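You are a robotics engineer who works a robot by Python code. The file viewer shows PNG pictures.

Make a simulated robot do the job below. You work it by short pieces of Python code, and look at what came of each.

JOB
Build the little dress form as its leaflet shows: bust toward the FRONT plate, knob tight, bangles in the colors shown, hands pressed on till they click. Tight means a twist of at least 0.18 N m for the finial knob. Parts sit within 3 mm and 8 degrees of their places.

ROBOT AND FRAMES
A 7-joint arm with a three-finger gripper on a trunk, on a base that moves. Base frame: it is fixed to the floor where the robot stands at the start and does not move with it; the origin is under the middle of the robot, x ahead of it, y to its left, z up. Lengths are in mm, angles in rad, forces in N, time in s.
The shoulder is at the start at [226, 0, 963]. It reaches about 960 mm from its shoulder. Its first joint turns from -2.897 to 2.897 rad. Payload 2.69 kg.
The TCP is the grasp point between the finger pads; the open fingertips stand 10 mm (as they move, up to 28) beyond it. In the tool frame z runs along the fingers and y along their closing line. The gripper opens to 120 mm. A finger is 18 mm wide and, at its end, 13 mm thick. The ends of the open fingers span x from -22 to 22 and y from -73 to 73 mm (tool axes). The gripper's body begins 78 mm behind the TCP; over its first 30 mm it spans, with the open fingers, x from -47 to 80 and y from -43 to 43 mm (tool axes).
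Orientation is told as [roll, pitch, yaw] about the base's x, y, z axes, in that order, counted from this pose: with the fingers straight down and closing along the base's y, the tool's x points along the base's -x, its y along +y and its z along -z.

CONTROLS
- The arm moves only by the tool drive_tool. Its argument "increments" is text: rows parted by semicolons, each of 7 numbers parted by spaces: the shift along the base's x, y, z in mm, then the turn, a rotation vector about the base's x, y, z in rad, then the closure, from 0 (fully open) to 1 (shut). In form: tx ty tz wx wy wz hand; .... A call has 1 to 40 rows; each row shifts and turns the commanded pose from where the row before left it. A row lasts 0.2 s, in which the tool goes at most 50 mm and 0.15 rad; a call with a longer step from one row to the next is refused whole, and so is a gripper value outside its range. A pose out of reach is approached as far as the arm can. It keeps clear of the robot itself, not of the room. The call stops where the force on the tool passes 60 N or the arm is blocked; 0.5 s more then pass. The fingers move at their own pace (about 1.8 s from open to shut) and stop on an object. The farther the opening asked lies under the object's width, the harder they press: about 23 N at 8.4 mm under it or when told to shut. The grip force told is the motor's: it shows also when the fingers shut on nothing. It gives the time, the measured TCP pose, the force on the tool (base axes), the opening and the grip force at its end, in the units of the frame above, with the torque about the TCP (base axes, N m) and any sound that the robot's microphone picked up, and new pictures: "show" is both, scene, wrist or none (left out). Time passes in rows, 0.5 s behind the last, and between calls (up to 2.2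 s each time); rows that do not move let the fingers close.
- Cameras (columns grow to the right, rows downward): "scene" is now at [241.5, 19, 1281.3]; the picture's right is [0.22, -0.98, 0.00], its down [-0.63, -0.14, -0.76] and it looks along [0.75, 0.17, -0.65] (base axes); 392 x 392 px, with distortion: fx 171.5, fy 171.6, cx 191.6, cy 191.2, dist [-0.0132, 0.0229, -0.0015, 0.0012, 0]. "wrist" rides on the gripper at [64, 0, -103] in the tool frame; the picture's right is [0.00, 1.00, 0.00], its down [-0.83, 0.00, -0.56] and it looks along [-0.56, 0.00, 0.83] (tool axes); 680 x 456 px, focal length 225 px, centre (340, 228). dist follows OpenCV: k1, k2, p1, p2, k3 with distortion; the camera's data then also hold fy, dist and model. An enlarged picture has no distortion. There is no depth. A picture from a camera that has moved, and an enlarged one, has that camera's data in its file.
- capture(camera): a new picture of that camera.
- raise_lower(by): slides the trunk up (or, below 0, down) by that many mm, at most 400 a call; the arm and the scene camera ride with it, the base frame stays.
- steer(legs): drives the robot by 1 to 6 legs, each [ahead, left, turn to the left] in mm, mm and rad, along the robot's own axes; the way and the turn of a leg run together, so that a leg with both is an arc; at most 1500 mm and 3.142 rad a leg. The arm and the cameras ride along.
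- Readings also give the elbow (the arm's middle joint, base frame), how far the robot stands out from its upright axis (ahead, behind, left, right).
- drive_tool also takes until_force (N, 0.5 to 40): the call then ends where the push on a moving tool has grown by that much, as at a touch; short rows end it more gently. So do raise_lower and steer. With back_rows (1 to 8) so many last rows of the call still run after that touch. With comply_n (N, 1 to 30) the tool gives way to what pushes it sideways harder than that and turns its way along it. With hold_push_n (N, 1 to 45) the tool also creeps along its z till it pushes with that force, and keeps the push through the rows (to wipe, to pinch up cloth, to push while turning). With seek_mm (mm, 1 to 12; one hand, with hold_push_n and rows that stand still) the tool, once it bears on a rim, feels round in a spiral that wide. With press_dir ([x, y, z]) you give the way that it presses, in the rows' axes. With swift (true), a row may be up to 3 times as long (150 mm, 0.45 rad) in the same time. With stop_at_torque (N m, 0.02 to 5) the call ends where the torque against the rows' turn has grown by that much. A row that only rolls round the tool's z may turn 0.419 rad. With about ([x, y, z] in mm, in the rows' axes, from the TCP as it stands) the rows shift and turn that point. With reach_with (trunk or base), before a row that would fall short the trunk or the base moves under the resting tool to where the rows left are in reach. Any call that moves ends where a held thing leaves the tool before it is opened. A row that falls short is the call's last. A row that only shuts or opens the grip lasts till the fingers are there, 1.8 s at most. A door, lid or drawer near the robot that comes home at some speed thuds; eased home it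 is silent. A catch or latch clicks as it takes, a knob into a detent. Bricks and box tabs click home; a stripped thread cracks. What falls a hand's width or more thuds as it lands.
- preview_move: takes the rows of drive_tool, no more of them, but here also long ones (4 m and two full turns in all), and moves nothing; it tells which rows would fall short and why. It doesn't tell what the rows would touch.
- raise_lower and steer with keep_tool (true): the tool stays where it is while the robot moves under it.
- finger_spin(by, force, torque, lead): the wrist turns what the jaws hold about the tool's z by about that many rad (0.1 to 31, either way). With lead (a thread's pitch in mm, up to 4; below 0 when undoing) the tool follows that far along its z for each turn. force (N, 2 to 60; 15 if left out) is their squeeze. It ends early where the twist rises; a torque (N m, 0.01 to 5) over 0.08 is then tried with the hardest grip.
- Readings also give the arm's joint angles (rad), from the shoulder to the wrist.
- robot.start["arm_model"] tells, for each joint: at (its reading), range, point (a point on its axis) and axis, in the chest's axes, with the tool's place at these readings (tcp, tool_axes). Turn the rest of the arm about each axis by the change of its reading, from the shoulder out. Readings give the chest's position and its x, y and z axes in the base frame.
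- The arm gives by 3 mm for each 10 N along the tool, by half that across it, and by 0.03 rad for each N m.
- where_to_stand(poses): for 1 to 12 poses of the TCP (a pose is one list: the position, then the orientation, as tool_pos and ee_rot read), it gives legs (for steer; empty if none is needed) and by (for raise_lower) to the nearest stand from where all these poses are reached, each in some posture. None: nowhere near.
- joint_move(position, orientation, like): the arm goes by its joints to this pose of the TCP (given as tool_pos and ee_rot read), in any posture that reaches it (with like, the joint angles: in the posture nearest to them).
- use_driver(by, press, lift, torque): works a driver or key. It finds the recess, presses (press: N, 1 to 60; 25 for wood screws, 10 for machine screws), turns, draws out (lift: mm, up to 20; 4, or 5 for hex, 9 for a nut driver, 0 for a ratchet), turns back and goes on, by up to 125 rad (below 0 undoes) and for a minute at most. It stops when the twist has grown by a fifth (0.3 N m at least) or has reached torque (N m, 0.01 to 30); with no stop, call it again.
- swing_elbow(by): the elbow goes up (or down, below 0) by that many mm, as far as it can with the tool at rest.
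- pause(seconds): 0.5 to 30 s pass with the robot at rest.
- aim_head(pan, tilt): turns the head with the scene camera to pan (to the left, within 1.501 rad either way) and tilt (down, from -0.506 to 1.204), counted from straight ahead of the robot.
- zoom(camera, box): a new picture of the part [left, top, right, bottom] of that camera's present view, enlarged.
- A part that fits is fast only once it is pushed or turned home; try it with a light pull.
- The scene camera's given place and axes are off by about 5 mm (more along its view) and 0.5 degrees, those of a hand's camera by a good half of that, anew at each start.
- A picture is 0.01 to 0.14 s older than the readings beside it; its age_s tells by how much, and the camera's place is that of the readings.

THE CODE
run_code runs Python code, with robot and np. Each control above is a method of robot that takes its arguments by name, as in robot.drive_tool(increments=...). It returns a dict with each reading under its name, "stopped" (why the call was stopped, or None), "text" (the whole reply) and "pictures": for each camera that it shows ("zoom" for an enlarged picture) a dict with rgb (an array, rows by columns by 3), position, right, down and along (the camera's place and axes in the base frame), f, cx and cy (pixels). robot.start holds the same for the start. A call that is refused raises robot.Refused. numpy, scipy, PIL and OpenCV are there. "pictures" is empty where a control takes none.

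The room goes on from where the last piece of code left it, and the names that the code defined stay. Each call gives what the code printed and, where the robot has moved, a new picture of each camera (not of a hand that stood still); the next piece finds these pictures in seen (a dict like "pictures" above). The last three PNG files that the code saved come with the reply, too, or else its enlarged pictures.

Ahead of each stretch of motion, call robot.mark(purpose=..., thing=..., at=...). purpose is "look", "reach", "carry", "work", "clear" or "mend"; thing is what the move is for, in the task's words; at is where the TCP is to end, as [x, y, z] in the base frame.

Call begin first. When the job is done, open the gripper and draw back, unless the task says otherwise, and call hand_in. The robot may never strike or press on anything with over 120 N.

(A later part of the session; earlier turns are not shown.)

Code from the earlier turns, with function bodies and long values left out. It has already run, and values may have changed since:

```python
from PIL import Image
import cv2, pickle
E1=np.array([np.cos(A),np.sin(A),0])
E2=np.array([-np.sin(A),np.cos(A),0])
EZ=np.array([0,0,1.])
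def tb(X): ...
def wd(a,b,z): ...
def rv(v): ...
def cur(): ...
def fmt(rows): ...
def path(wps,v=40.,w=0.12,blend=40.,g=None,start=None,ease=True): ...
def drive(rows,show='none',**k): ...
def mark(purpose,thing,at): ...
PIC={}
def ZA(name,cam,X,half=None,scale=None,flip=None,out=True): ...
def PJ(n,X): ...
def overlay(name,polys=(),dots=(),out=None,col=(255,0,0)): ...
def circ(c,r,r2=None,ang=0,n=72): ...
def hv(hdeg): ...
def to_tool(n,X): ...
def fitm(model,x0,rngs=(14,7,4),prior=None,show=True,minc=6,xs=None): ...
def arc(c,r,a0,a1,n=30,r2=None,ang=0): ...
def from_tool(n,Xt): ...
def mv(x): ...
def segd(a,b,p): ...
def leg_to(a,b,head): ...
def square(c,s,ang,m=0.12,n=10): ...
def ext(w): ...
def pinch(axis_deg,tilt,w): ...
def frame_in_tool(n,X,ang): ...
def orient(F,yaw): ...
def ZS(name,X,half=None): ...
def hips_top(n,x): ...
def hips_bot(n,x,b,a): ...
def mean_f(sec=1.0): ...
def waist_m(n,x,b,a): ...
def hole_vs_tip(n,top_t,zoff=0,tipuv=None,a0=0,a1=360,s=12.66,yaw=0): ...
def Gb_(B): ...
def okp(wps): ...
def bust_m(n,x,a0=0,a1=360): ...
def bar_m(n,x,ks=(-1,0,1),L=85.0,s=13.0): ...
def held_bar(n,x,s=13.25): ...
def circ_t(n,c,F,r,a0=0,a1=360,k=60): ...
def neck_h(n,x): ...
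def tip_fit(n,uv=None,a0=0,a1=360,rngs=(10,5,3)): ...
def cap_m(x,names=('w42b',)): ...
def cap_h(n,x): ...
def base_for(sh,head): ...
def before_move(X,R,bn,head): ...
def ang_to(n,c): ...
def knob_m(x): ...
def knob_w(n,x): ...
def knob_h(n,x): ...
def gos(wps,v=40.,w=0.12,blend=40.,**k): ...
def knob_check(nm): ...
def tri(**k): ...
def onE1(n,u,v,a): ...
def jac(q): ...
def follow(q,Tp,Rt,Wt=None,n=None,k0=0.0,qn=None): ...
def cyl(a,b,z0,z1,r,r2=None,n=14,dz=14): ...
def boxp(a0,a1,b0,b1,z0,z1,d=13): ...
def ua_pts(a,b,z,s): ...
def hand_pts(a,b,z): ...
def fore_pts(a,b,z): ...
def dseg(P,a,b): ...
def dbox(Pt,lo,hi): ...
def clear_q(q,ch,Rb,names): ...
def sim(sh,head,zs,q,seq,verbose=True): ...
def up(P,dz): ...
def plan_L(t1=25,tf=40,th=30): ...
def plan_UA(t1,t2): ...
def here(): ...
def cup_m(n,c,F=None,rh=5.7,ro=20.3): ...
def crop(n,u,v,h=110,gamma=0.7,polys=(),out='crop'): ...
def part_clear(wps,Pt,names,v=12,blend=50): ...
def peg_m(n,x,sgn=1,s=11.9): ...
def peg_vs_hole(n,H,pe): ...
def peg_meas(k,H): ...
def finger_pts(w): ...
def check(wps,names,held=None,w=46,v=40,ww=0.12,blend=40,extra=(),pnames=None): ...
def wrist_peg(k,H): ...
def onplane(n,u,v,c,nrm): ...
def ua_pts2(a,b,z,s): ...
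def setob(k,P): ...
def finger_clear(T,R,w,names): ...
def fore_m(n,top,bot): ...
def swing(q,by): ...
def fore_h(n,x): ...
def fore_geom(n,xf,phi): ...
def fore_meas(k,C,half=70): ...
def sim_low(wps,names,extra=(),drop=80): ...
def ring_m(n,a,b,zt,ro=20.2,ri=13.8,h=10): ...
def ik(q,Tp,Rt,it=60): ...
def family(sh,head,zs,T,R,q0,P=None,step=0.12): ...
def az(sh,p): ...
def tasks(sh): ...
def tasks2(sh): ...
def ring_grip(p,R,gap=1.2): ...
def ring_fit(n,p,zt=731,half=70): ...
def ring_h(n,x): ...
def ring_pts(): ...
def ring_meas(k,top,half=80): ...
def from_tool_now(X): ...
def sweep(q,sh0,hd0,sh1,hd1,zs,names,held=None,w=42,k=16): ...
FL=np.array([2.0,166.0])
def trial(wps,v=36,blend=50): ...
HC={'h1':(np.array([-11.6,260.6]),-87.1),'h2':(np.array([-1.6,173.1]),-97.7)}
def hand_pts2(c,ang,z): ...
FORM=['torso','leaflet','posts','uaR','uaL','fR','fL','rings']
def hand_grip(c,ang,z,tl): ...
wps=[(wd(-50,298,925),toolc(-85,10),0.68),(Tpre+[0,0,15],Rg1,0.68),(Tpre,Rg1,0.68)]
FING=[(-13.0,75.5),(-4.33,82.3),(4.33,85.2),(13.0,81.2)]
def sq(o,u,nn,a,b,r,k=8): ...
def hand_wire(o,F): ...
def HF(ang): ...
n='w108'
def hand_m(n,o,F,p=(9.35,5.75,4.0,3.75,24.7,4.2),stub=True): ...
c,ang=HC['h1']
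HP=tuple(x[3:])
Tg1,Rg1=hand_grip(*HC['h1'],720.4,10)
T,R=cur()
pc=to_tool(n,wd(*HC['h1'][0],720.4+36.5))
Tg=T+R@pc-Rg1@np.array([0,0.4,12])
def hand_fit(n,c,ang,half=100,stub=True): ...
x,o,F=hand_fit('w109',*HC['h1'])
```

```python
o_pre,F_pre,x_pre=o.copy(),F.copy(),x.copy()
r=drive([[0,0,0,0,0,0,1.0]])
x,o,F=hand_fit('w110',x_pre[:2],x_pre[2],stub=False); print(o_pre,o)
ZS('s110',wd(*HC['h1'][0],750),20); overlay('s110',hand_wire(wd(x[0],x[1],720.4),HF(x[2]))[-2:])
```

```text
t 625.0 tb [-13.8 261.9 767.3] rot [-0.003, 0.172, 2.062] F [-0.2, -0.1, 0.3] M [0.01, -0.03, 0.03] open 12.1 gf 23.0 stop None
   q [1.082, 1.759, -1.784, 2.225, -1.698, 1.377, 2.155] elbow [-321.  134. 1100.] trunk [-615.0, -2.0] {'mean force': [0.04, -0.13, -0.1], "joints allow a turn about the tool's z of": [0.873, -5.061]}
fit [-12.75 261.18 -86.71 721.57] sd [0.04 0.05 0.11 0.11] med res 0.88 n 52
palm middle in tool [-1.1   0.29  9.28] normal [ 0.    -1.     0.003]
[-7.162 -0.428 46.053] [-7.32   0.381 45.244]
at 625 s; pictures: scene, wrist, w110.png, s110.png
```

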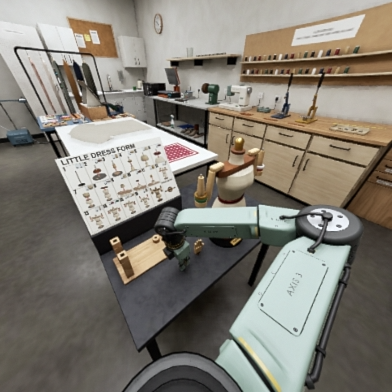

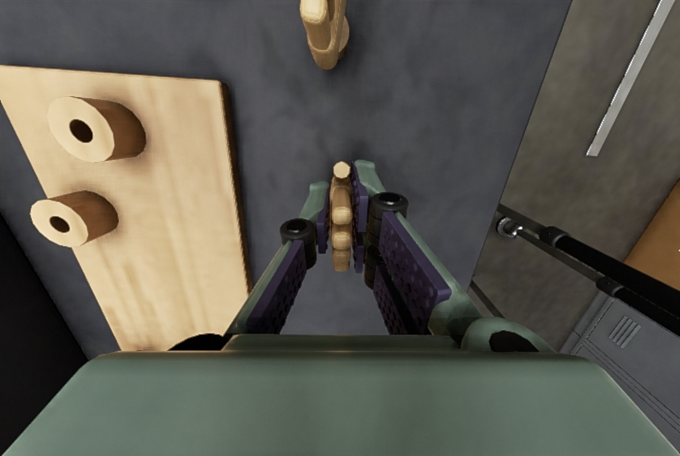

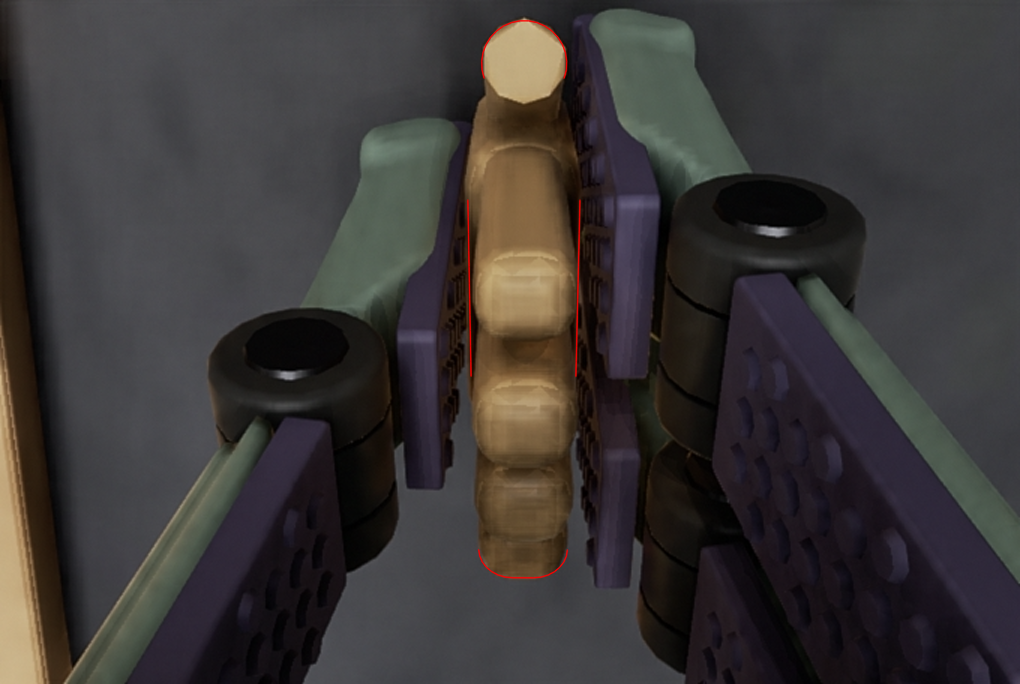

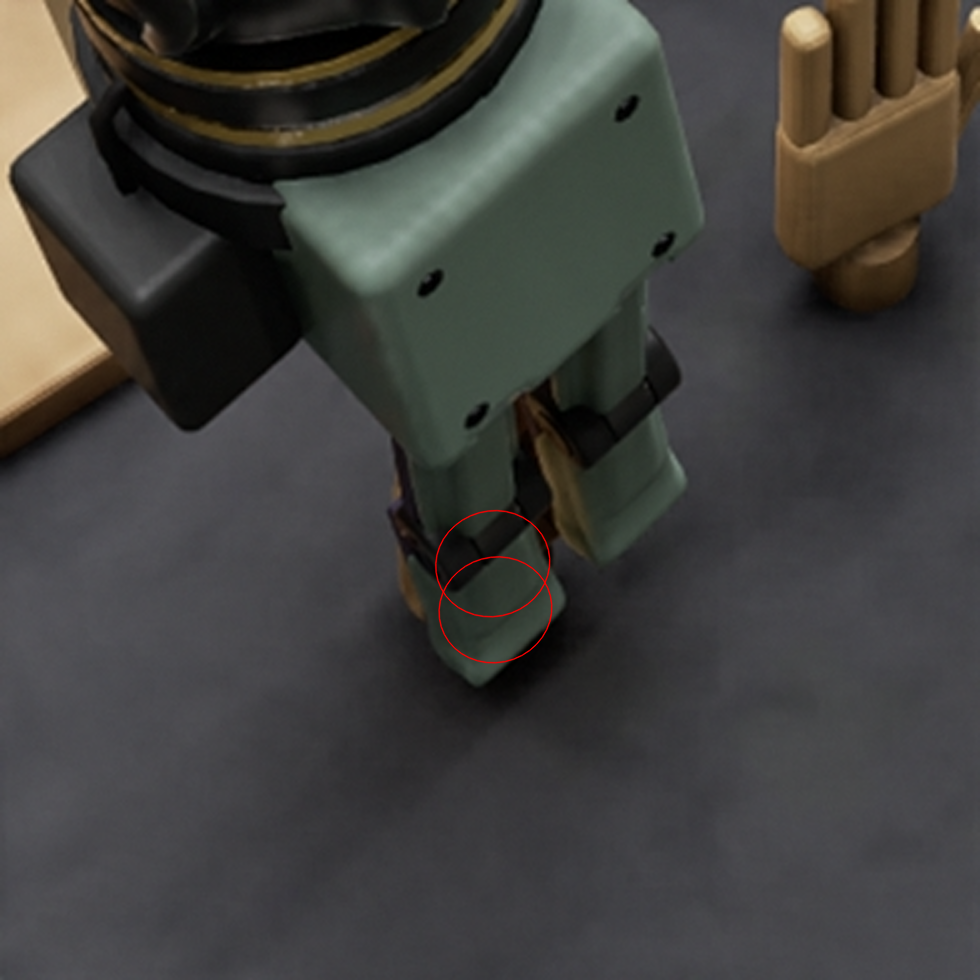

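```python
HT=np.array([-7.22,0.38,45.9]); HFm=F.copy(); x_grip=x.copy()
def hand_held(): return np.array([HT+HFm@np.array([a,b,h]) for a in (-17,0,17) for b in (-6,6) for h in (13,47,80)]+[HT+HFm@np.array([29,0,50])]+[HT+HFm@np.array([9.5*np.cos(t),9.5*np.sin(t),0]) for t in np.arange(0,6.28,0.8)])
ZS('s111',wd(*FL,1090),20)
Rp=orient(HFm,-90); FL=np.array([1.2,165.8]); T,R=cur(); sh_,hd,zs,q=here()
Tseat=wd(*FL,1094.5)-Rp@HT; print(tb(Tseat))
wps=[(T+[0,0,70]+E2*10,None),(wd(-12,298,960),Rp),(wd(-4,262,1120),Rp),(Tseat+[0,0,26]+E2*34,Rp)]
NA=FORM+['h2']
check(wps,NA,held=hand_held(),w=12,v=36,blend=40,extra=[(Tseat+[0,0,18],Rp),(Tseat,Rp)])
print(robot.preview_move(increments=fmt(path(wps+[(Tseat+[0,0,18],Rp),(Tseat-[0,0,12],Rp)],36)))['text'])
```

```text
[   1.458  166.512 1140.96 ]
  path      err    0 arm   49 fore/rings    hand   32 cam/uaL       [ 1.12  2.11 -1.17  1.57 -1.18  1.93  1.66] elbow [-333.  187. 1234.]
  fingers [46, 47, 49, 53, 58, 60, 65, 72, 80, 89, 99, 103, 99, 96, 95, 95, 93, 91, 88, 85, 81, 77, 72, 70, 67, 65, 65, 67, 65, 61, 56, 50, 45, 41, 38, 35, 36, 38, 39]
  held [42, 45, 50, 53, 58, 65, 69, 74, 80, 87, 96, 101, 97, 94, 93, 90, 86, 82, 80, 77, 73, 70, 67, 65, 65, 67, 66, 63, 60, 57, 55, 54, 49, 42, 36, 32, 27, 26, 25]
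  every row is in reach
every row is in reach
at 625 s; pictures: scene, wrist, s111.png
```

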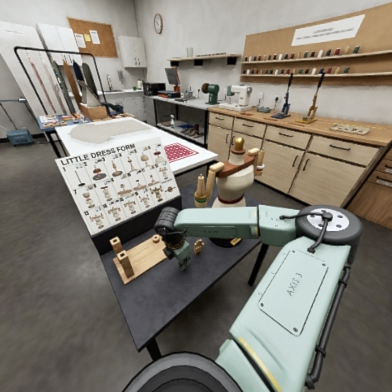

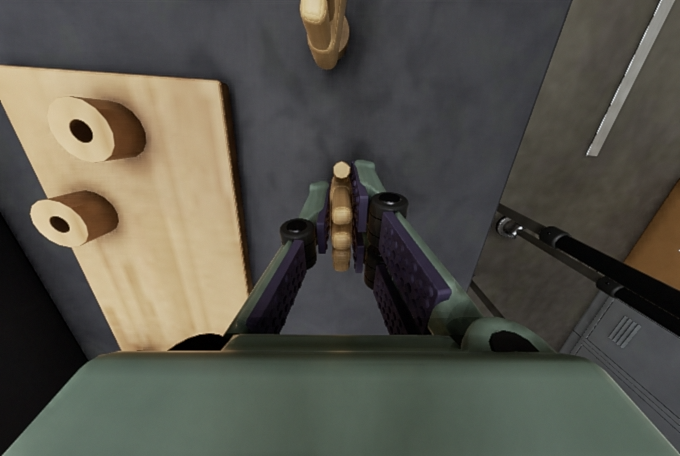

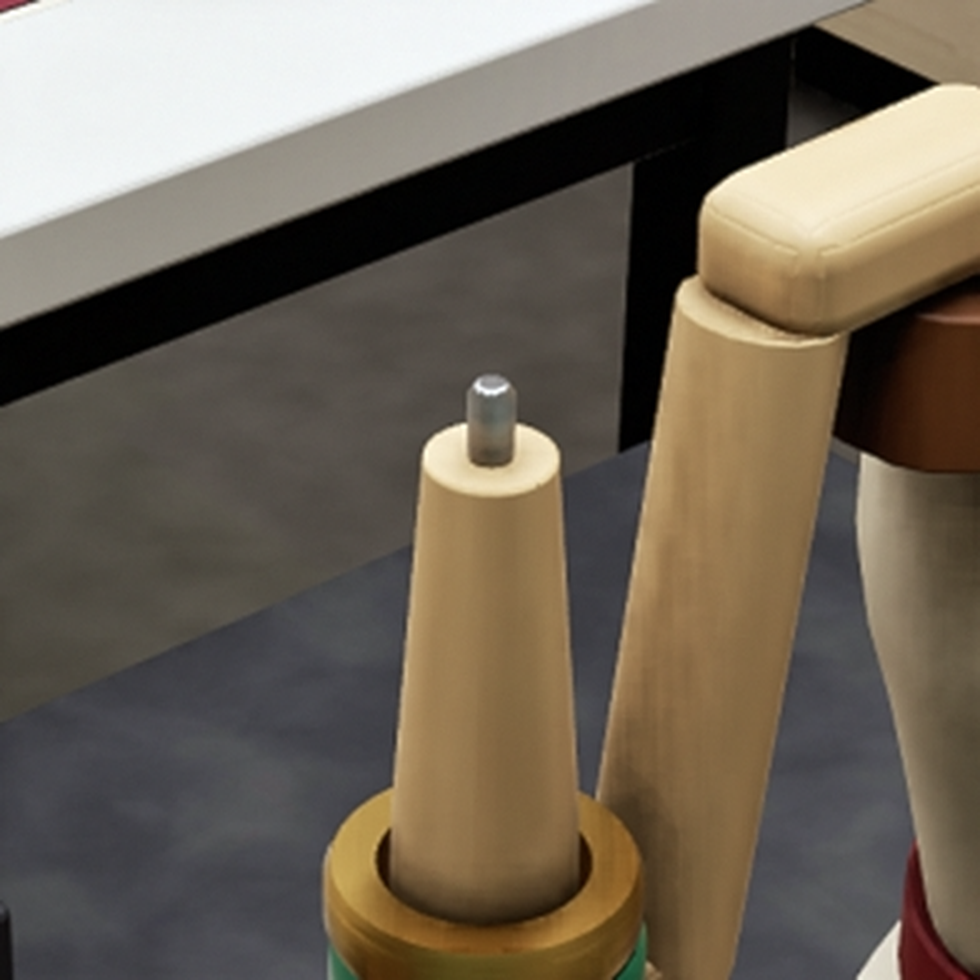

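```python
mark('carry','first hand',Tseat)
r=gos(wps,v=36,blend=40)
def held_m(n,x):
    F=rv([x[3],x[4],x[5]])@HFm; o=HT+x[:3]
    ow=from_tool(n,o); Fw=np.stack([from_tool(n,o+F[:,i])-ow for i in range(3)],1)
    return hand_m(n,ow,Fw,HP,False)
def held_fit(n,show=False): return fitm(lambda x:held_m(n,x),np.zeros(6),rngs=(10,5,3),minc=3,xs=[1,1,1,.02,.02,.02],prior=lambda x:list(x[3:]/0.01),show=show)
xh0=held_fit('w110')
n='w112'; ZA(n,'wrist',wd(FL[0],FL[1]+22,1125),100,flip=False,out=False)
xh=held_fit(n); print('moved in hand',(xh-xh0).round(3))
xt=fitm(lambda x:[(n,circ(wd(*x),8.45))],[*FL,1094.5],rngs=(25,12,5,3),minc=3,prior=lambda x:[(x[2]-1094.5)/0.7])
hb=tb(from_tool(n,HT)); print('hand bottom',hb.round(1),'to pin',(xt-hb).round(2))
ZS('s112',wd(FL[0],FL[1]+15,1115),20); overlay('s112',[circ(wd(*xt),8.45),circ(wd(*hb),9.5)])
```

```text
t 628.4 tb [   1.5  201.5 1166.5] rot [0.003, 0.17, 2.007] F [-0.8, -0.5, 0.1] M [-0.03, -0.01, 0.0] open 12.1 gf 22.8 stop None
   q [1.066, 2.115, -1.094, 1.567, -1.154, 2.016, 1.742] elbow [-318.  190. 1240.] trunk [-615.0, -2.0] {"joints allow a turn about the tool's z of": [1.222, -4.712]}
fit [-0.06  1.41 -0.66 -0.02  0.   -0.01] sd [0.48 0.18 0.24 0.   0.01 0.  ] med res 0.77 n 54
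fit [-1.19  0.54  3.35 -0.    0.   -0.01] sd [0.57 0.49 0.74 0.01 0.01 0.  ] med res 0.53 n 40
moved in hand [-1.13  -0.875  4.007  0.017  0.002  0.004]
fit [   1.18  166.95 1095.16] sd [0.03 0.03 0.43] med res 0.04 n 68
hand bottom [   1.4  200.8 1120.7] to pin [ -0.2  -33.81 -25.54]
at 628 s; pictures: scene, wrist, w112.png, s112.png
```

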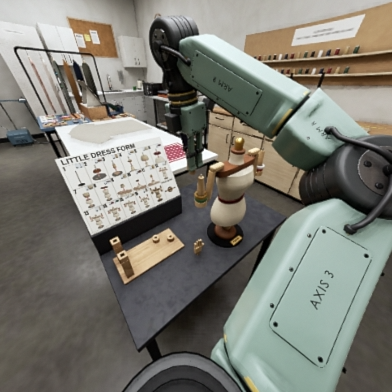

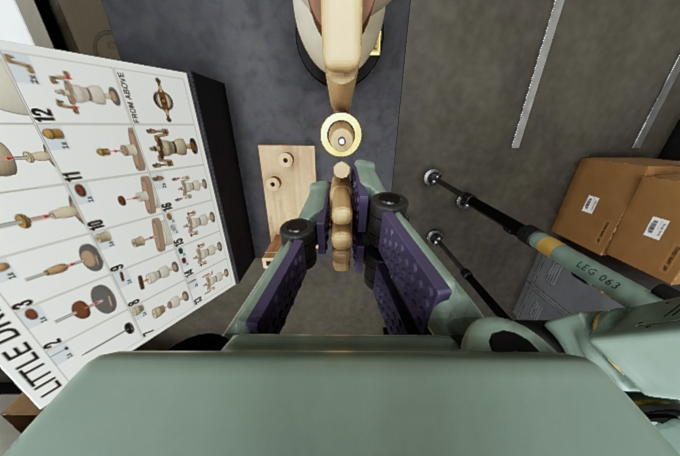

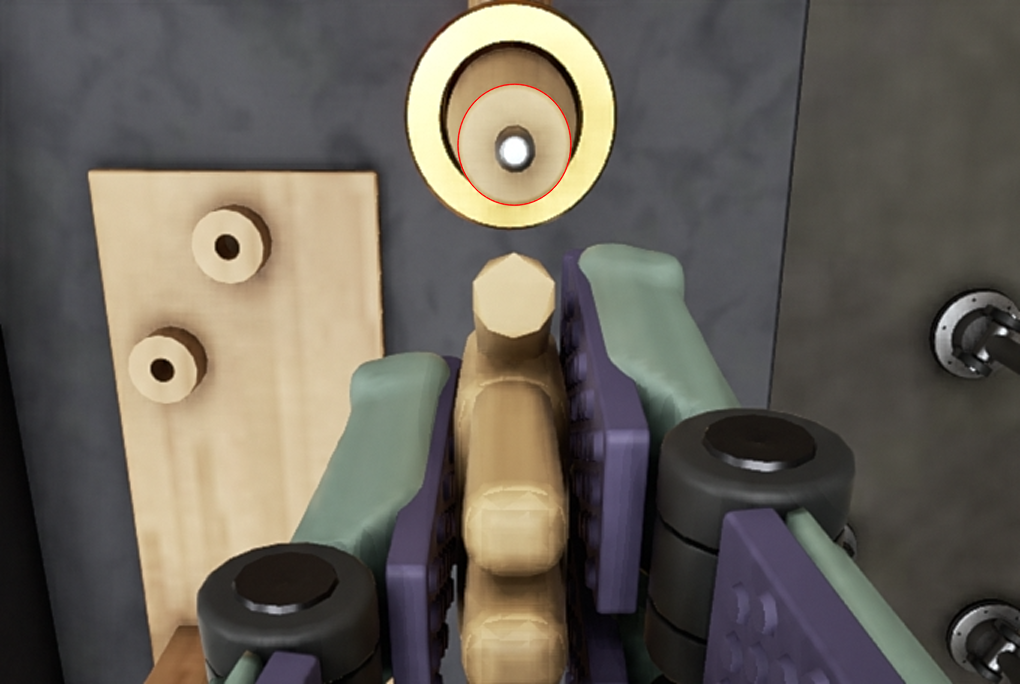

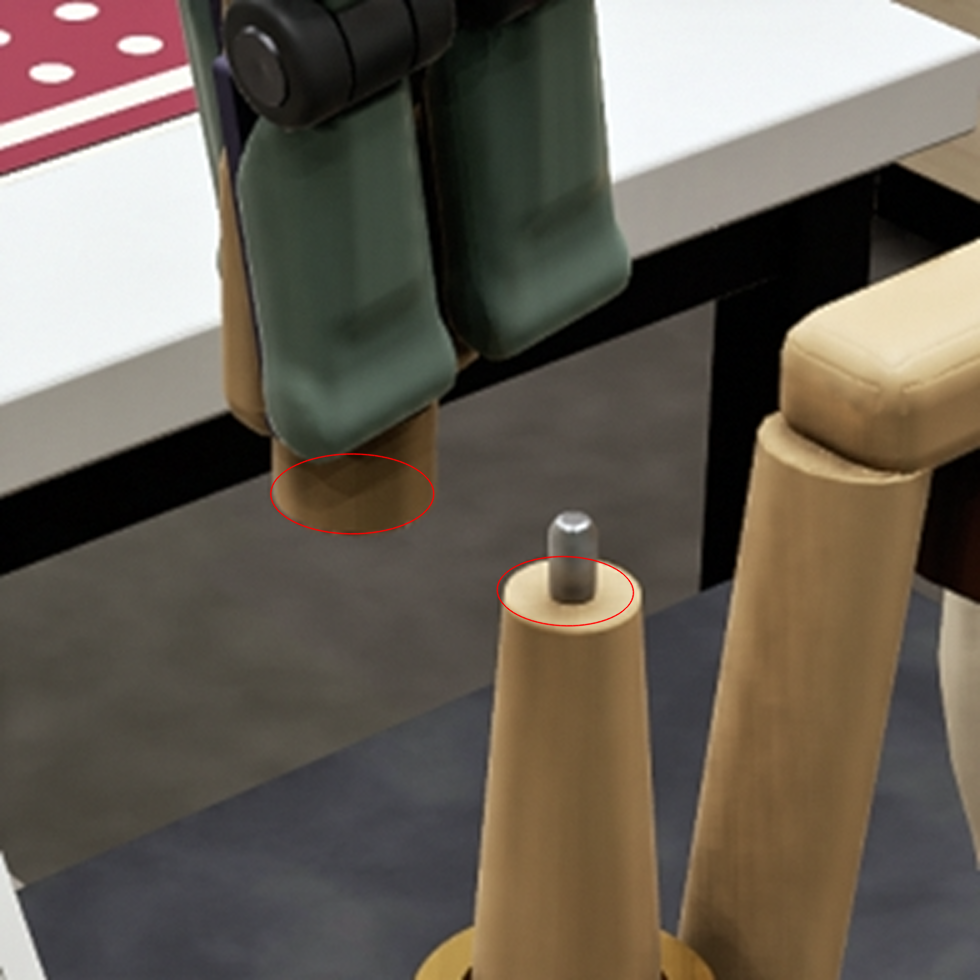

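```python
T,R=cur(); d=-0.4*E1-34.0*E2
r=gos([(T+d*0.85+[0,0,-3],None),(T+d+[0,0,-11],None)],v=14,blend=8)
def hand_meas(k,top,zt=1094.5):
    n='s%s'%k; hb0=tb(from_tool_now(HT)); ZS(n,wd(top[0],top[1],zt+12),16); an=ang_to(n,np.array([*top[:2],zt]))
    xs=fitm(lambda x:[(n,arc(wd(x[0],x[1],hb0[2]),9.5,an-88,an+88,40))],hb0[:2],rngs=(25,10,4),minc=2,show=False)
    xp=fitm(lambda x:[(n,arc(wd(x[0],x[1],zt),8.45,an-88,an+88,40))],top[:2],rngs=(20,10,4),minc=2,show=False)
    overlay(n,[circ(wd(*xs,hb0[2]),9.5),circ(wd(*xp,zt),8.45)])
    dd=xp-xs; lat=np.array([-np.sin(np.radians(an)),np.cos(np.radians(an))])
    print('hand bottom z %.1f'%hb0[2],'pin-hand',dd.round(2),'lateral %.2f'%(dd@lat),'lat dir',lat.round(2))
    w='w%s'%k; ZA(w,'wrist',wd(top[0],top[1],1110),110,flip=False,out=False)
    return dd,lat,w
dd,lat,w=hand_meas(113,xt)
hb=tb(from_tool(w,HT)); overlay(w,[circ(wd(hb[0],hb[1],1029.3),20.55),circ(wd(hb[0],hb[1],1029.3),14.3)]); print(hb)
xr0=fitm(lambda x:[('w112',circ(wd(x[0],x[1],1029.3),14.3)),('w112',circ(wd(x[0],x[1],1029.3),20.55))],xt[:2],rngs=(20,8,3),show=False)
```

```text
t 629.9 tb [   2.1  166.4 1154.8] rot [-0.001, 0.172, 2.004] F [-0.8, 0.7, -1.0] M [-0.02, 0.01, 0.02] open 12.1 gf 23.1 stop None
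   q [1.082, 2.086, -1.127, 1.531, -1.211, 1.997, 1.662] elbow [-321.  185. 1229.] trunk [-615.0, -2.0] {"joints allow a turn about the tool's z of": [1.222, -4.538]}
fit [  4.62 164.05] sd [0.05 0.05] med res 0.53 n 40
fit [  0.05 166.85] sd [0.04 0.04] med res 0.07 n 39
hand bottom z 1108.3 pin-hand [-4.57  2.8 ] lateral 1.00 lat dir [-0.67 -0.74]
[   3.775  167.064 1108.993]
fit [  1.38 165.55] sd [0.05 0.04] med res 0.9 n 133
at 630 s; pictures: scene, wrist, s113.png, w113.png
```

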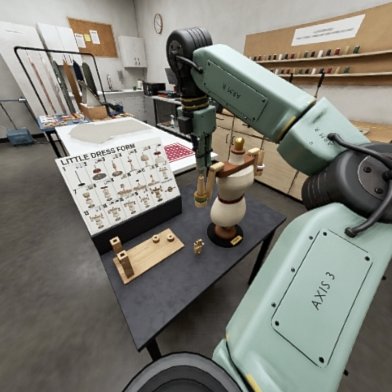

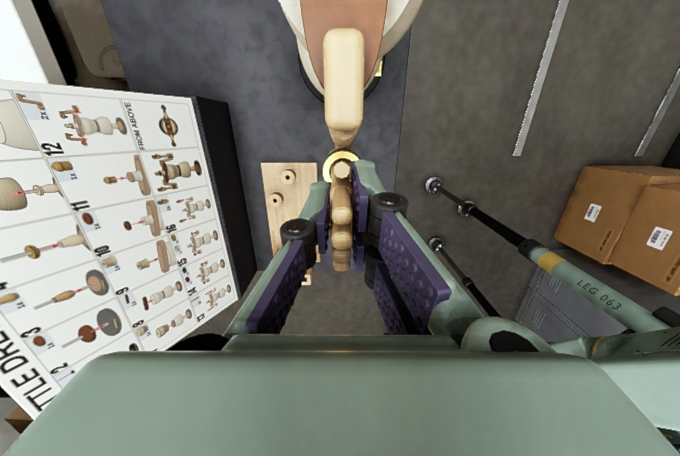

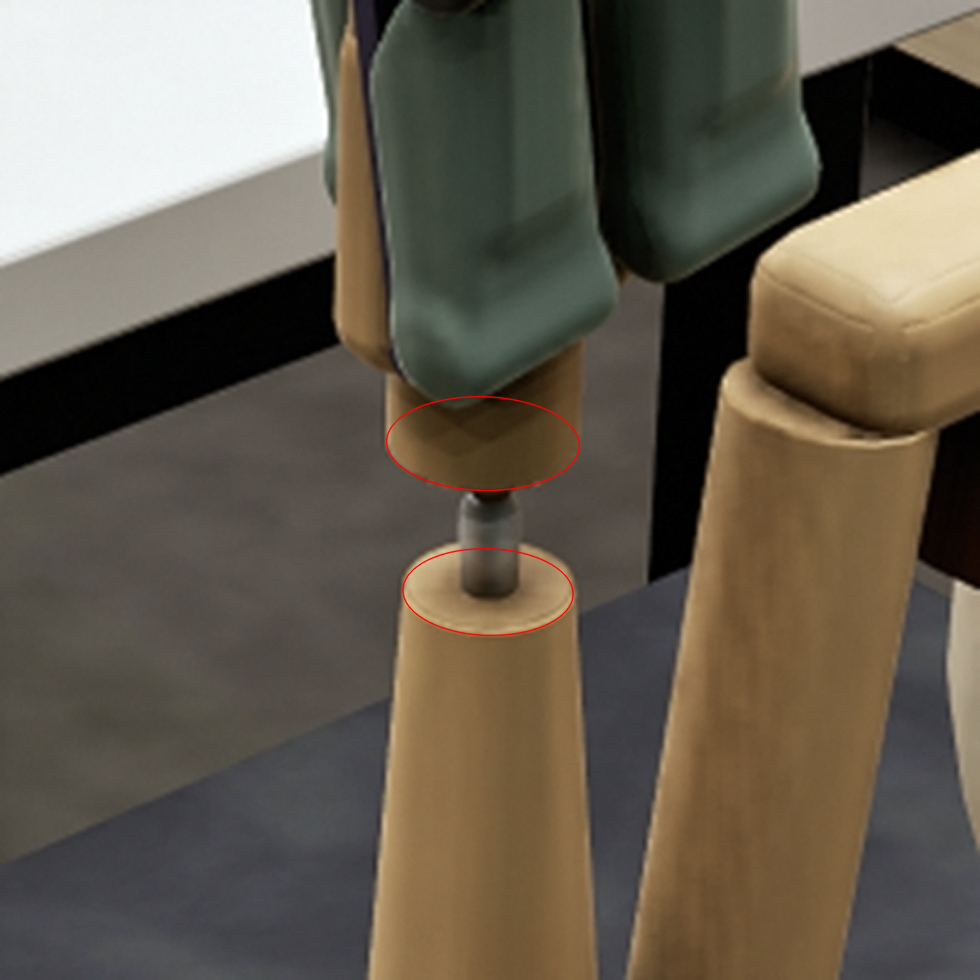

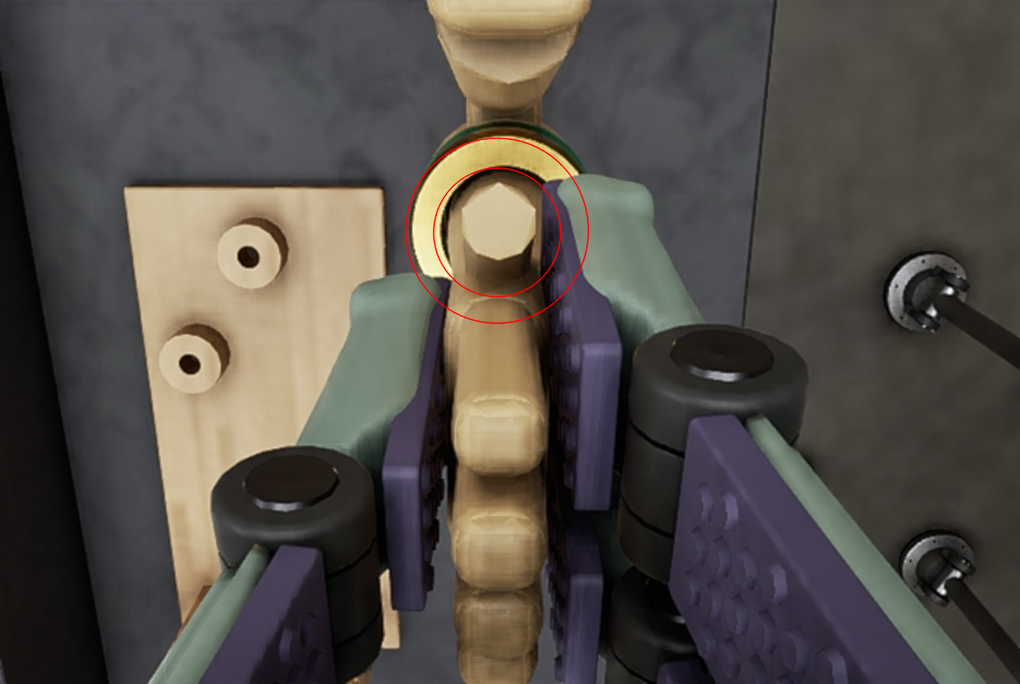

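```python
def ring_rel(w,c0,off):
    xr=fitm(lambda x:[(w,arc(wd(x[0],x[1],1029.3),20.55,-125,10,40)),(w,arc(wd(x[0],x[1],1029.3),14.3,-120,10,30))],c0,rngs=(12,6,3),show=False)
    hb=tb(from_tool(w,HT)); d=xr+off-hb[:2]; print('wrist: pin-hand',d.round(2)); overlay(w,[circ(wd(*xr,1029.3),20.55),circ(wd(*xr,1029.3),14.3)]); return d
offL=xt[:2]-xr0
d=ring_rel(w,hb[:2],offL)
c=0.75*(d[0]*E1+0.0*E2)
r=drive([list(c*0.6+[0,0,-0.6])+[0,0,0,1.0],list(c*0.4+[0,0,-1.0])+[0,0,0,1.0]],until_force=2.5)
dd,lat,w=hand_meas(114,xt); d=ring_rel(w,tb(from_tool(w,HT))[:2],offL)
```

```text
fit [  2.23 166.6 ] sd [0.04 0.04] med res 0.29 n 70
wrist: pin-hand [-1.74  0.94]
t 630.5 tb [   0.6  166.4 1154.8] rot [-0.001, 0.174, 2.004] F [-0.6, -0.1, 0.0] M [-0.02, 0.03, 0.02] open 12.1 gf 23.1 stop None
   q [1.087, 2.084, -1.124, 1.538, -1.211, 1.995, 1.663] elbow [-324.  183. 1228.] trunk [-615.0, -2.0] {"joints allow a turn about the tool's z of": [1.222, -4.538]}
fit [  1.6  165.05] sd [0.05 0.05] med res 0.46 n 40
fit [ -0.12 166.83] sd [0.04 0.04] med res 0.07 n 39
hand bottom z 1108.3 pin-hand [-1.72  1.78] lateral -0.16 lat dir [-0.67 -0.74]
fit [  2.19 165.48] sd [0.04 0.04] med res 0.01 n 70
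wrist: pin-hand [-0.23  1.18]
at 631 s; pictures: scene, wrist, w113.png, s114.png, w114.png
```

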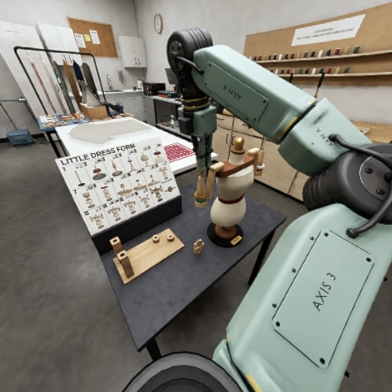

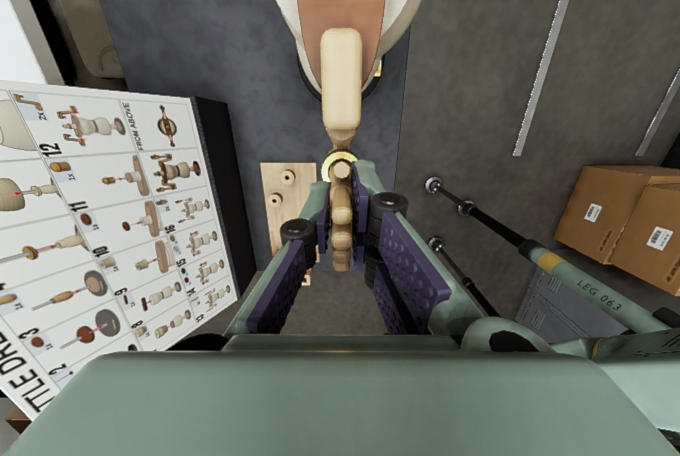

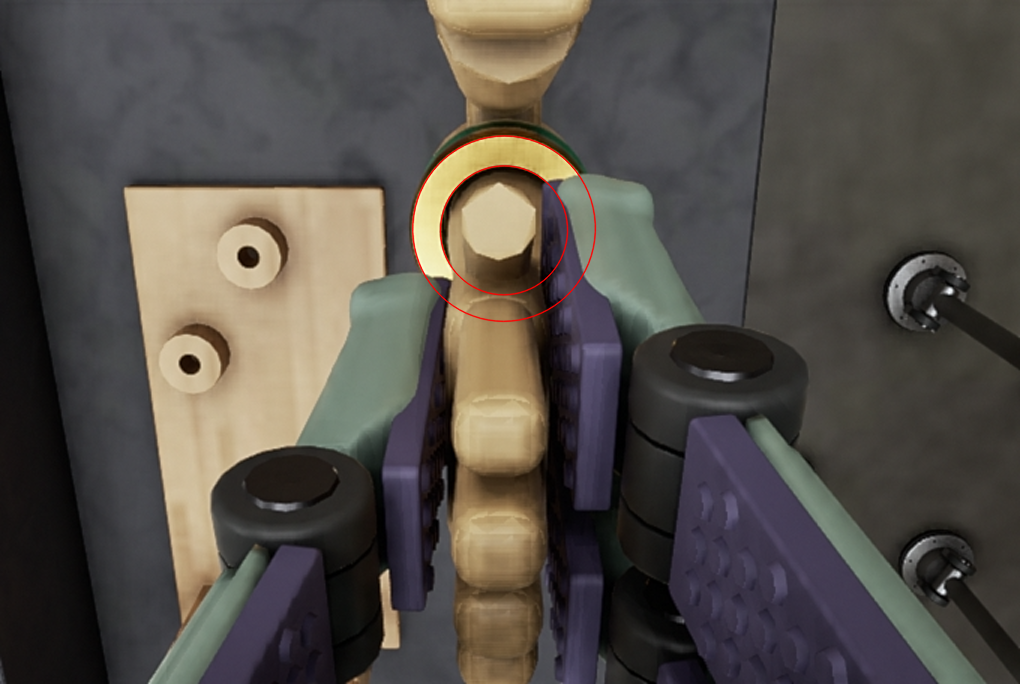

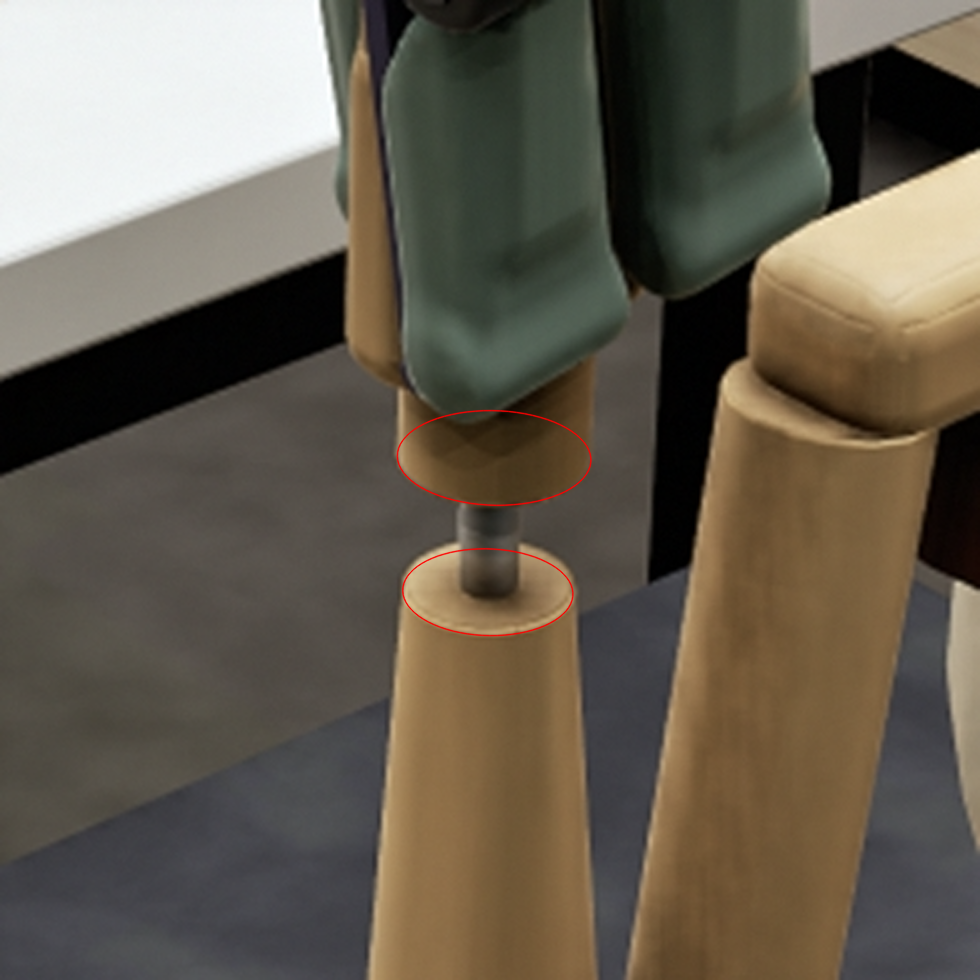

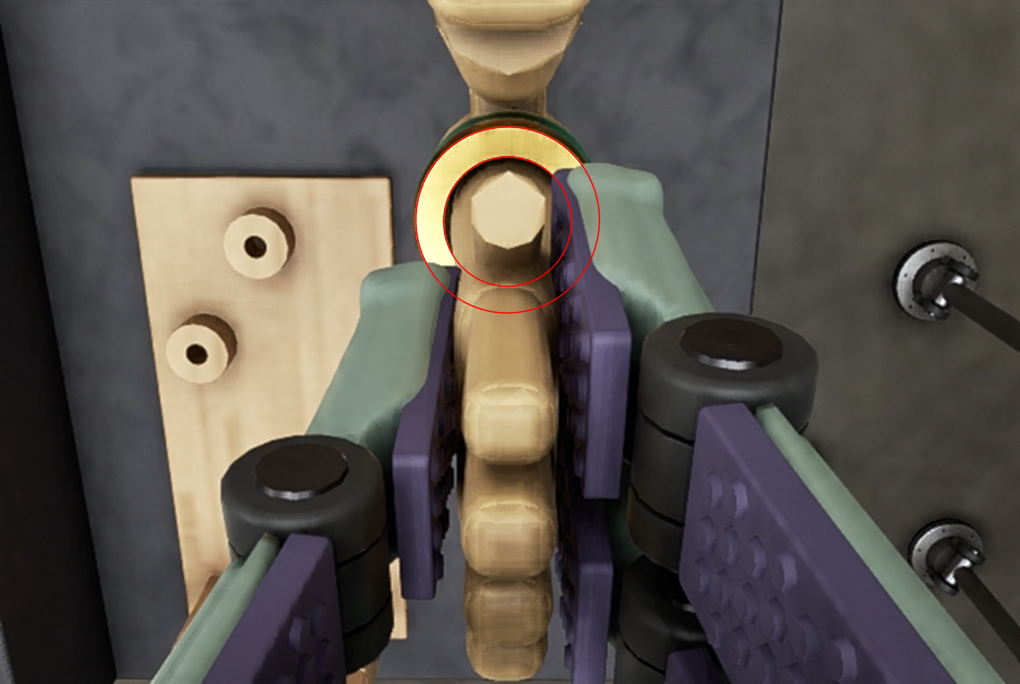

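```python
mark('work','first hand',Tseat)
z0=cur()[0][2]
rows=[list(0.25*E2+[0,0,-1.2])+[0,0,0,1.0]]*2+[[0,0,-1.5,0,0,0,1.0]]*10
r=drive(rows,until_force=3); print(r['text'][-400:])
dd,lat,w=hand_meas(115,xt)
```

```text
t 633.4 tb [  -0.6  167.5 1142.4] rot [0.001, 0.175, 2.004] F [0.2, 0.2, -0.5] M [-0.1, -0.02, 0.0] open 12.1 gf 22.6 stop stopped in row 12: the force on the tool changed by as much as was asked; the commanded pose now lies on the row's line, as far along as the tool got
   q [1.098, 2.068, -1.133, 1.573, -1.216, 1.976, 1.677] elbow [-328.  181. 1224.] trunk [-615.0, -2.0] {"joints allow a turn about the tool's z of": [1.222, -4.538], 'heard': 'snap', 'stopped in row 12': "the force on the tool changed by as much as was asked; the commanded pose now lies on the row's line, as far along as the tool got"}
, -2.0]
robot x, y, heading: [-5.3, 340.0, -0.08]
stands out: [729.0, 306.0, 306.0, 334.0]
chest position: [122.4, 328.7, 1038.7]
chest axes: [[0.9966, -0.0822, 0.0], [0.0822, 0.9966, 0.0], [0.0, 0.0, 1.0]]
head pan, tilt: [-0.152, 0.618]
heard: snap
stopped in row 12: the force on the tool changed by as much as was asked; the commanded pose now lies on the row's line, as far along as the tool got
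fit [ -1.96 166.95] sd [0.11 0.06] med res 0.76 n 22
fit [  1.83 164.55] sd [0.06 0.05] med res 0.32 n 28
hand bottom z 1095.9 pin-hand [ 3.79 -2.4 ] lateral -0.76 lat dir [-0.67 -0.74]
at 633 s; pictures: scene, wrist, s115.png
```

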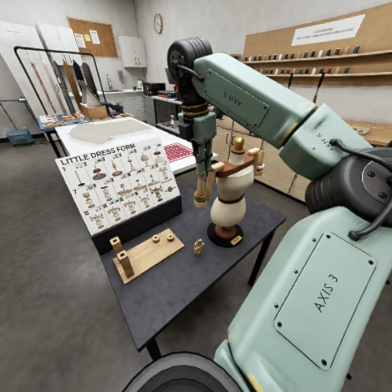

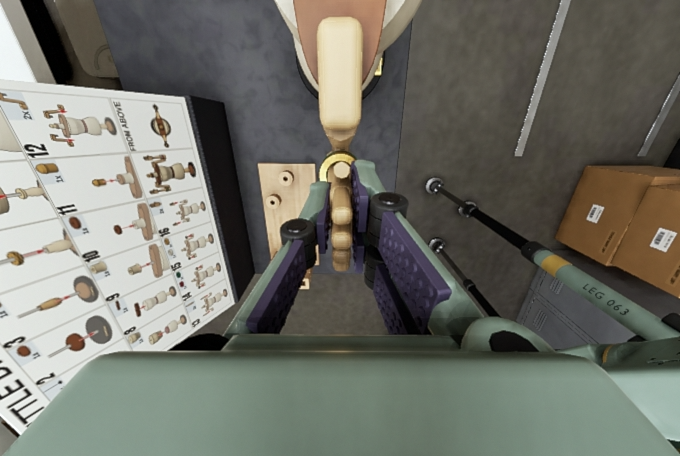

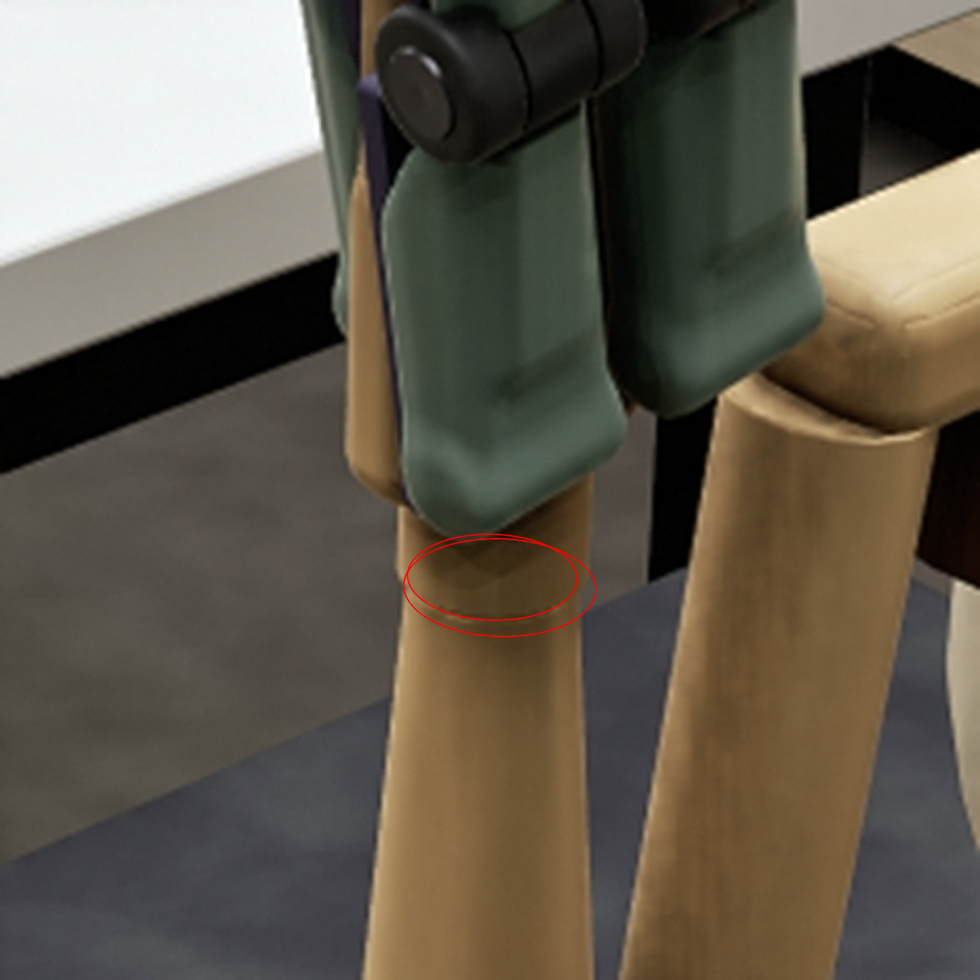

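```python
u,v=PJ('s115',wd(*xt[:2],1094))[0]; crop('s115',u,v,140,0.7,out='c115')
ZS('s115b',wd(*FL,1055),30)
mark('work','first hand',cur()[0]+[0,0,3])
r=drive([[0,0,1.5,0,0,0,1.0]]*2+[[0,0,0,0,0,0,1.0]]*2,until_force=2.5)
ZS('s116',wd(xt[0],xt[1],1094.5+12),16); crop('s116',u,v,140,0.7,out='c116')
ZS('s116b',wd(*FL,1055),30)
a=cv2.resize(PIC['s115b']['rgb'],None,fx=2.5,fy=2.5,interpolation=cv2.INTER_CUBIC)[:,250:740]; b=cv2.resize(PIC['s116b']['rgb'],None,fx=2.5,fy=2.5,interpolation=cv2.INTER_CUBIC)[:,250:740]
Image.fromarray(np.hstack([a,b])).save('cmp.png')
import os
for f in ('c115.png','c116.png','cmp.png'): Image.open(f).copy().save('z_'+f)
```

```text
t 634.4 tb [   1.7  168.6 1146.4] rot [0.0, 0.174, 2.006] F [0.4, -0.3, -1.1] M [-0.07, -0.02, -0.01] open 12.1 gf 23.1 stop None
   q [1.096, 2.073, -1.131, 1.564, -1.215, 1.981, 1.674] elbow [-325.  180. 1224.] trunk [-615.0, -2.0] {'mean force': [-0.09, -0.57, -0.72], "joints allow a turn about the tool's z of": [1.222, -4.538]}
at 634 s; pictures: scene, wrist, z_c115.png, z_c116.png, z_cmp.png
```

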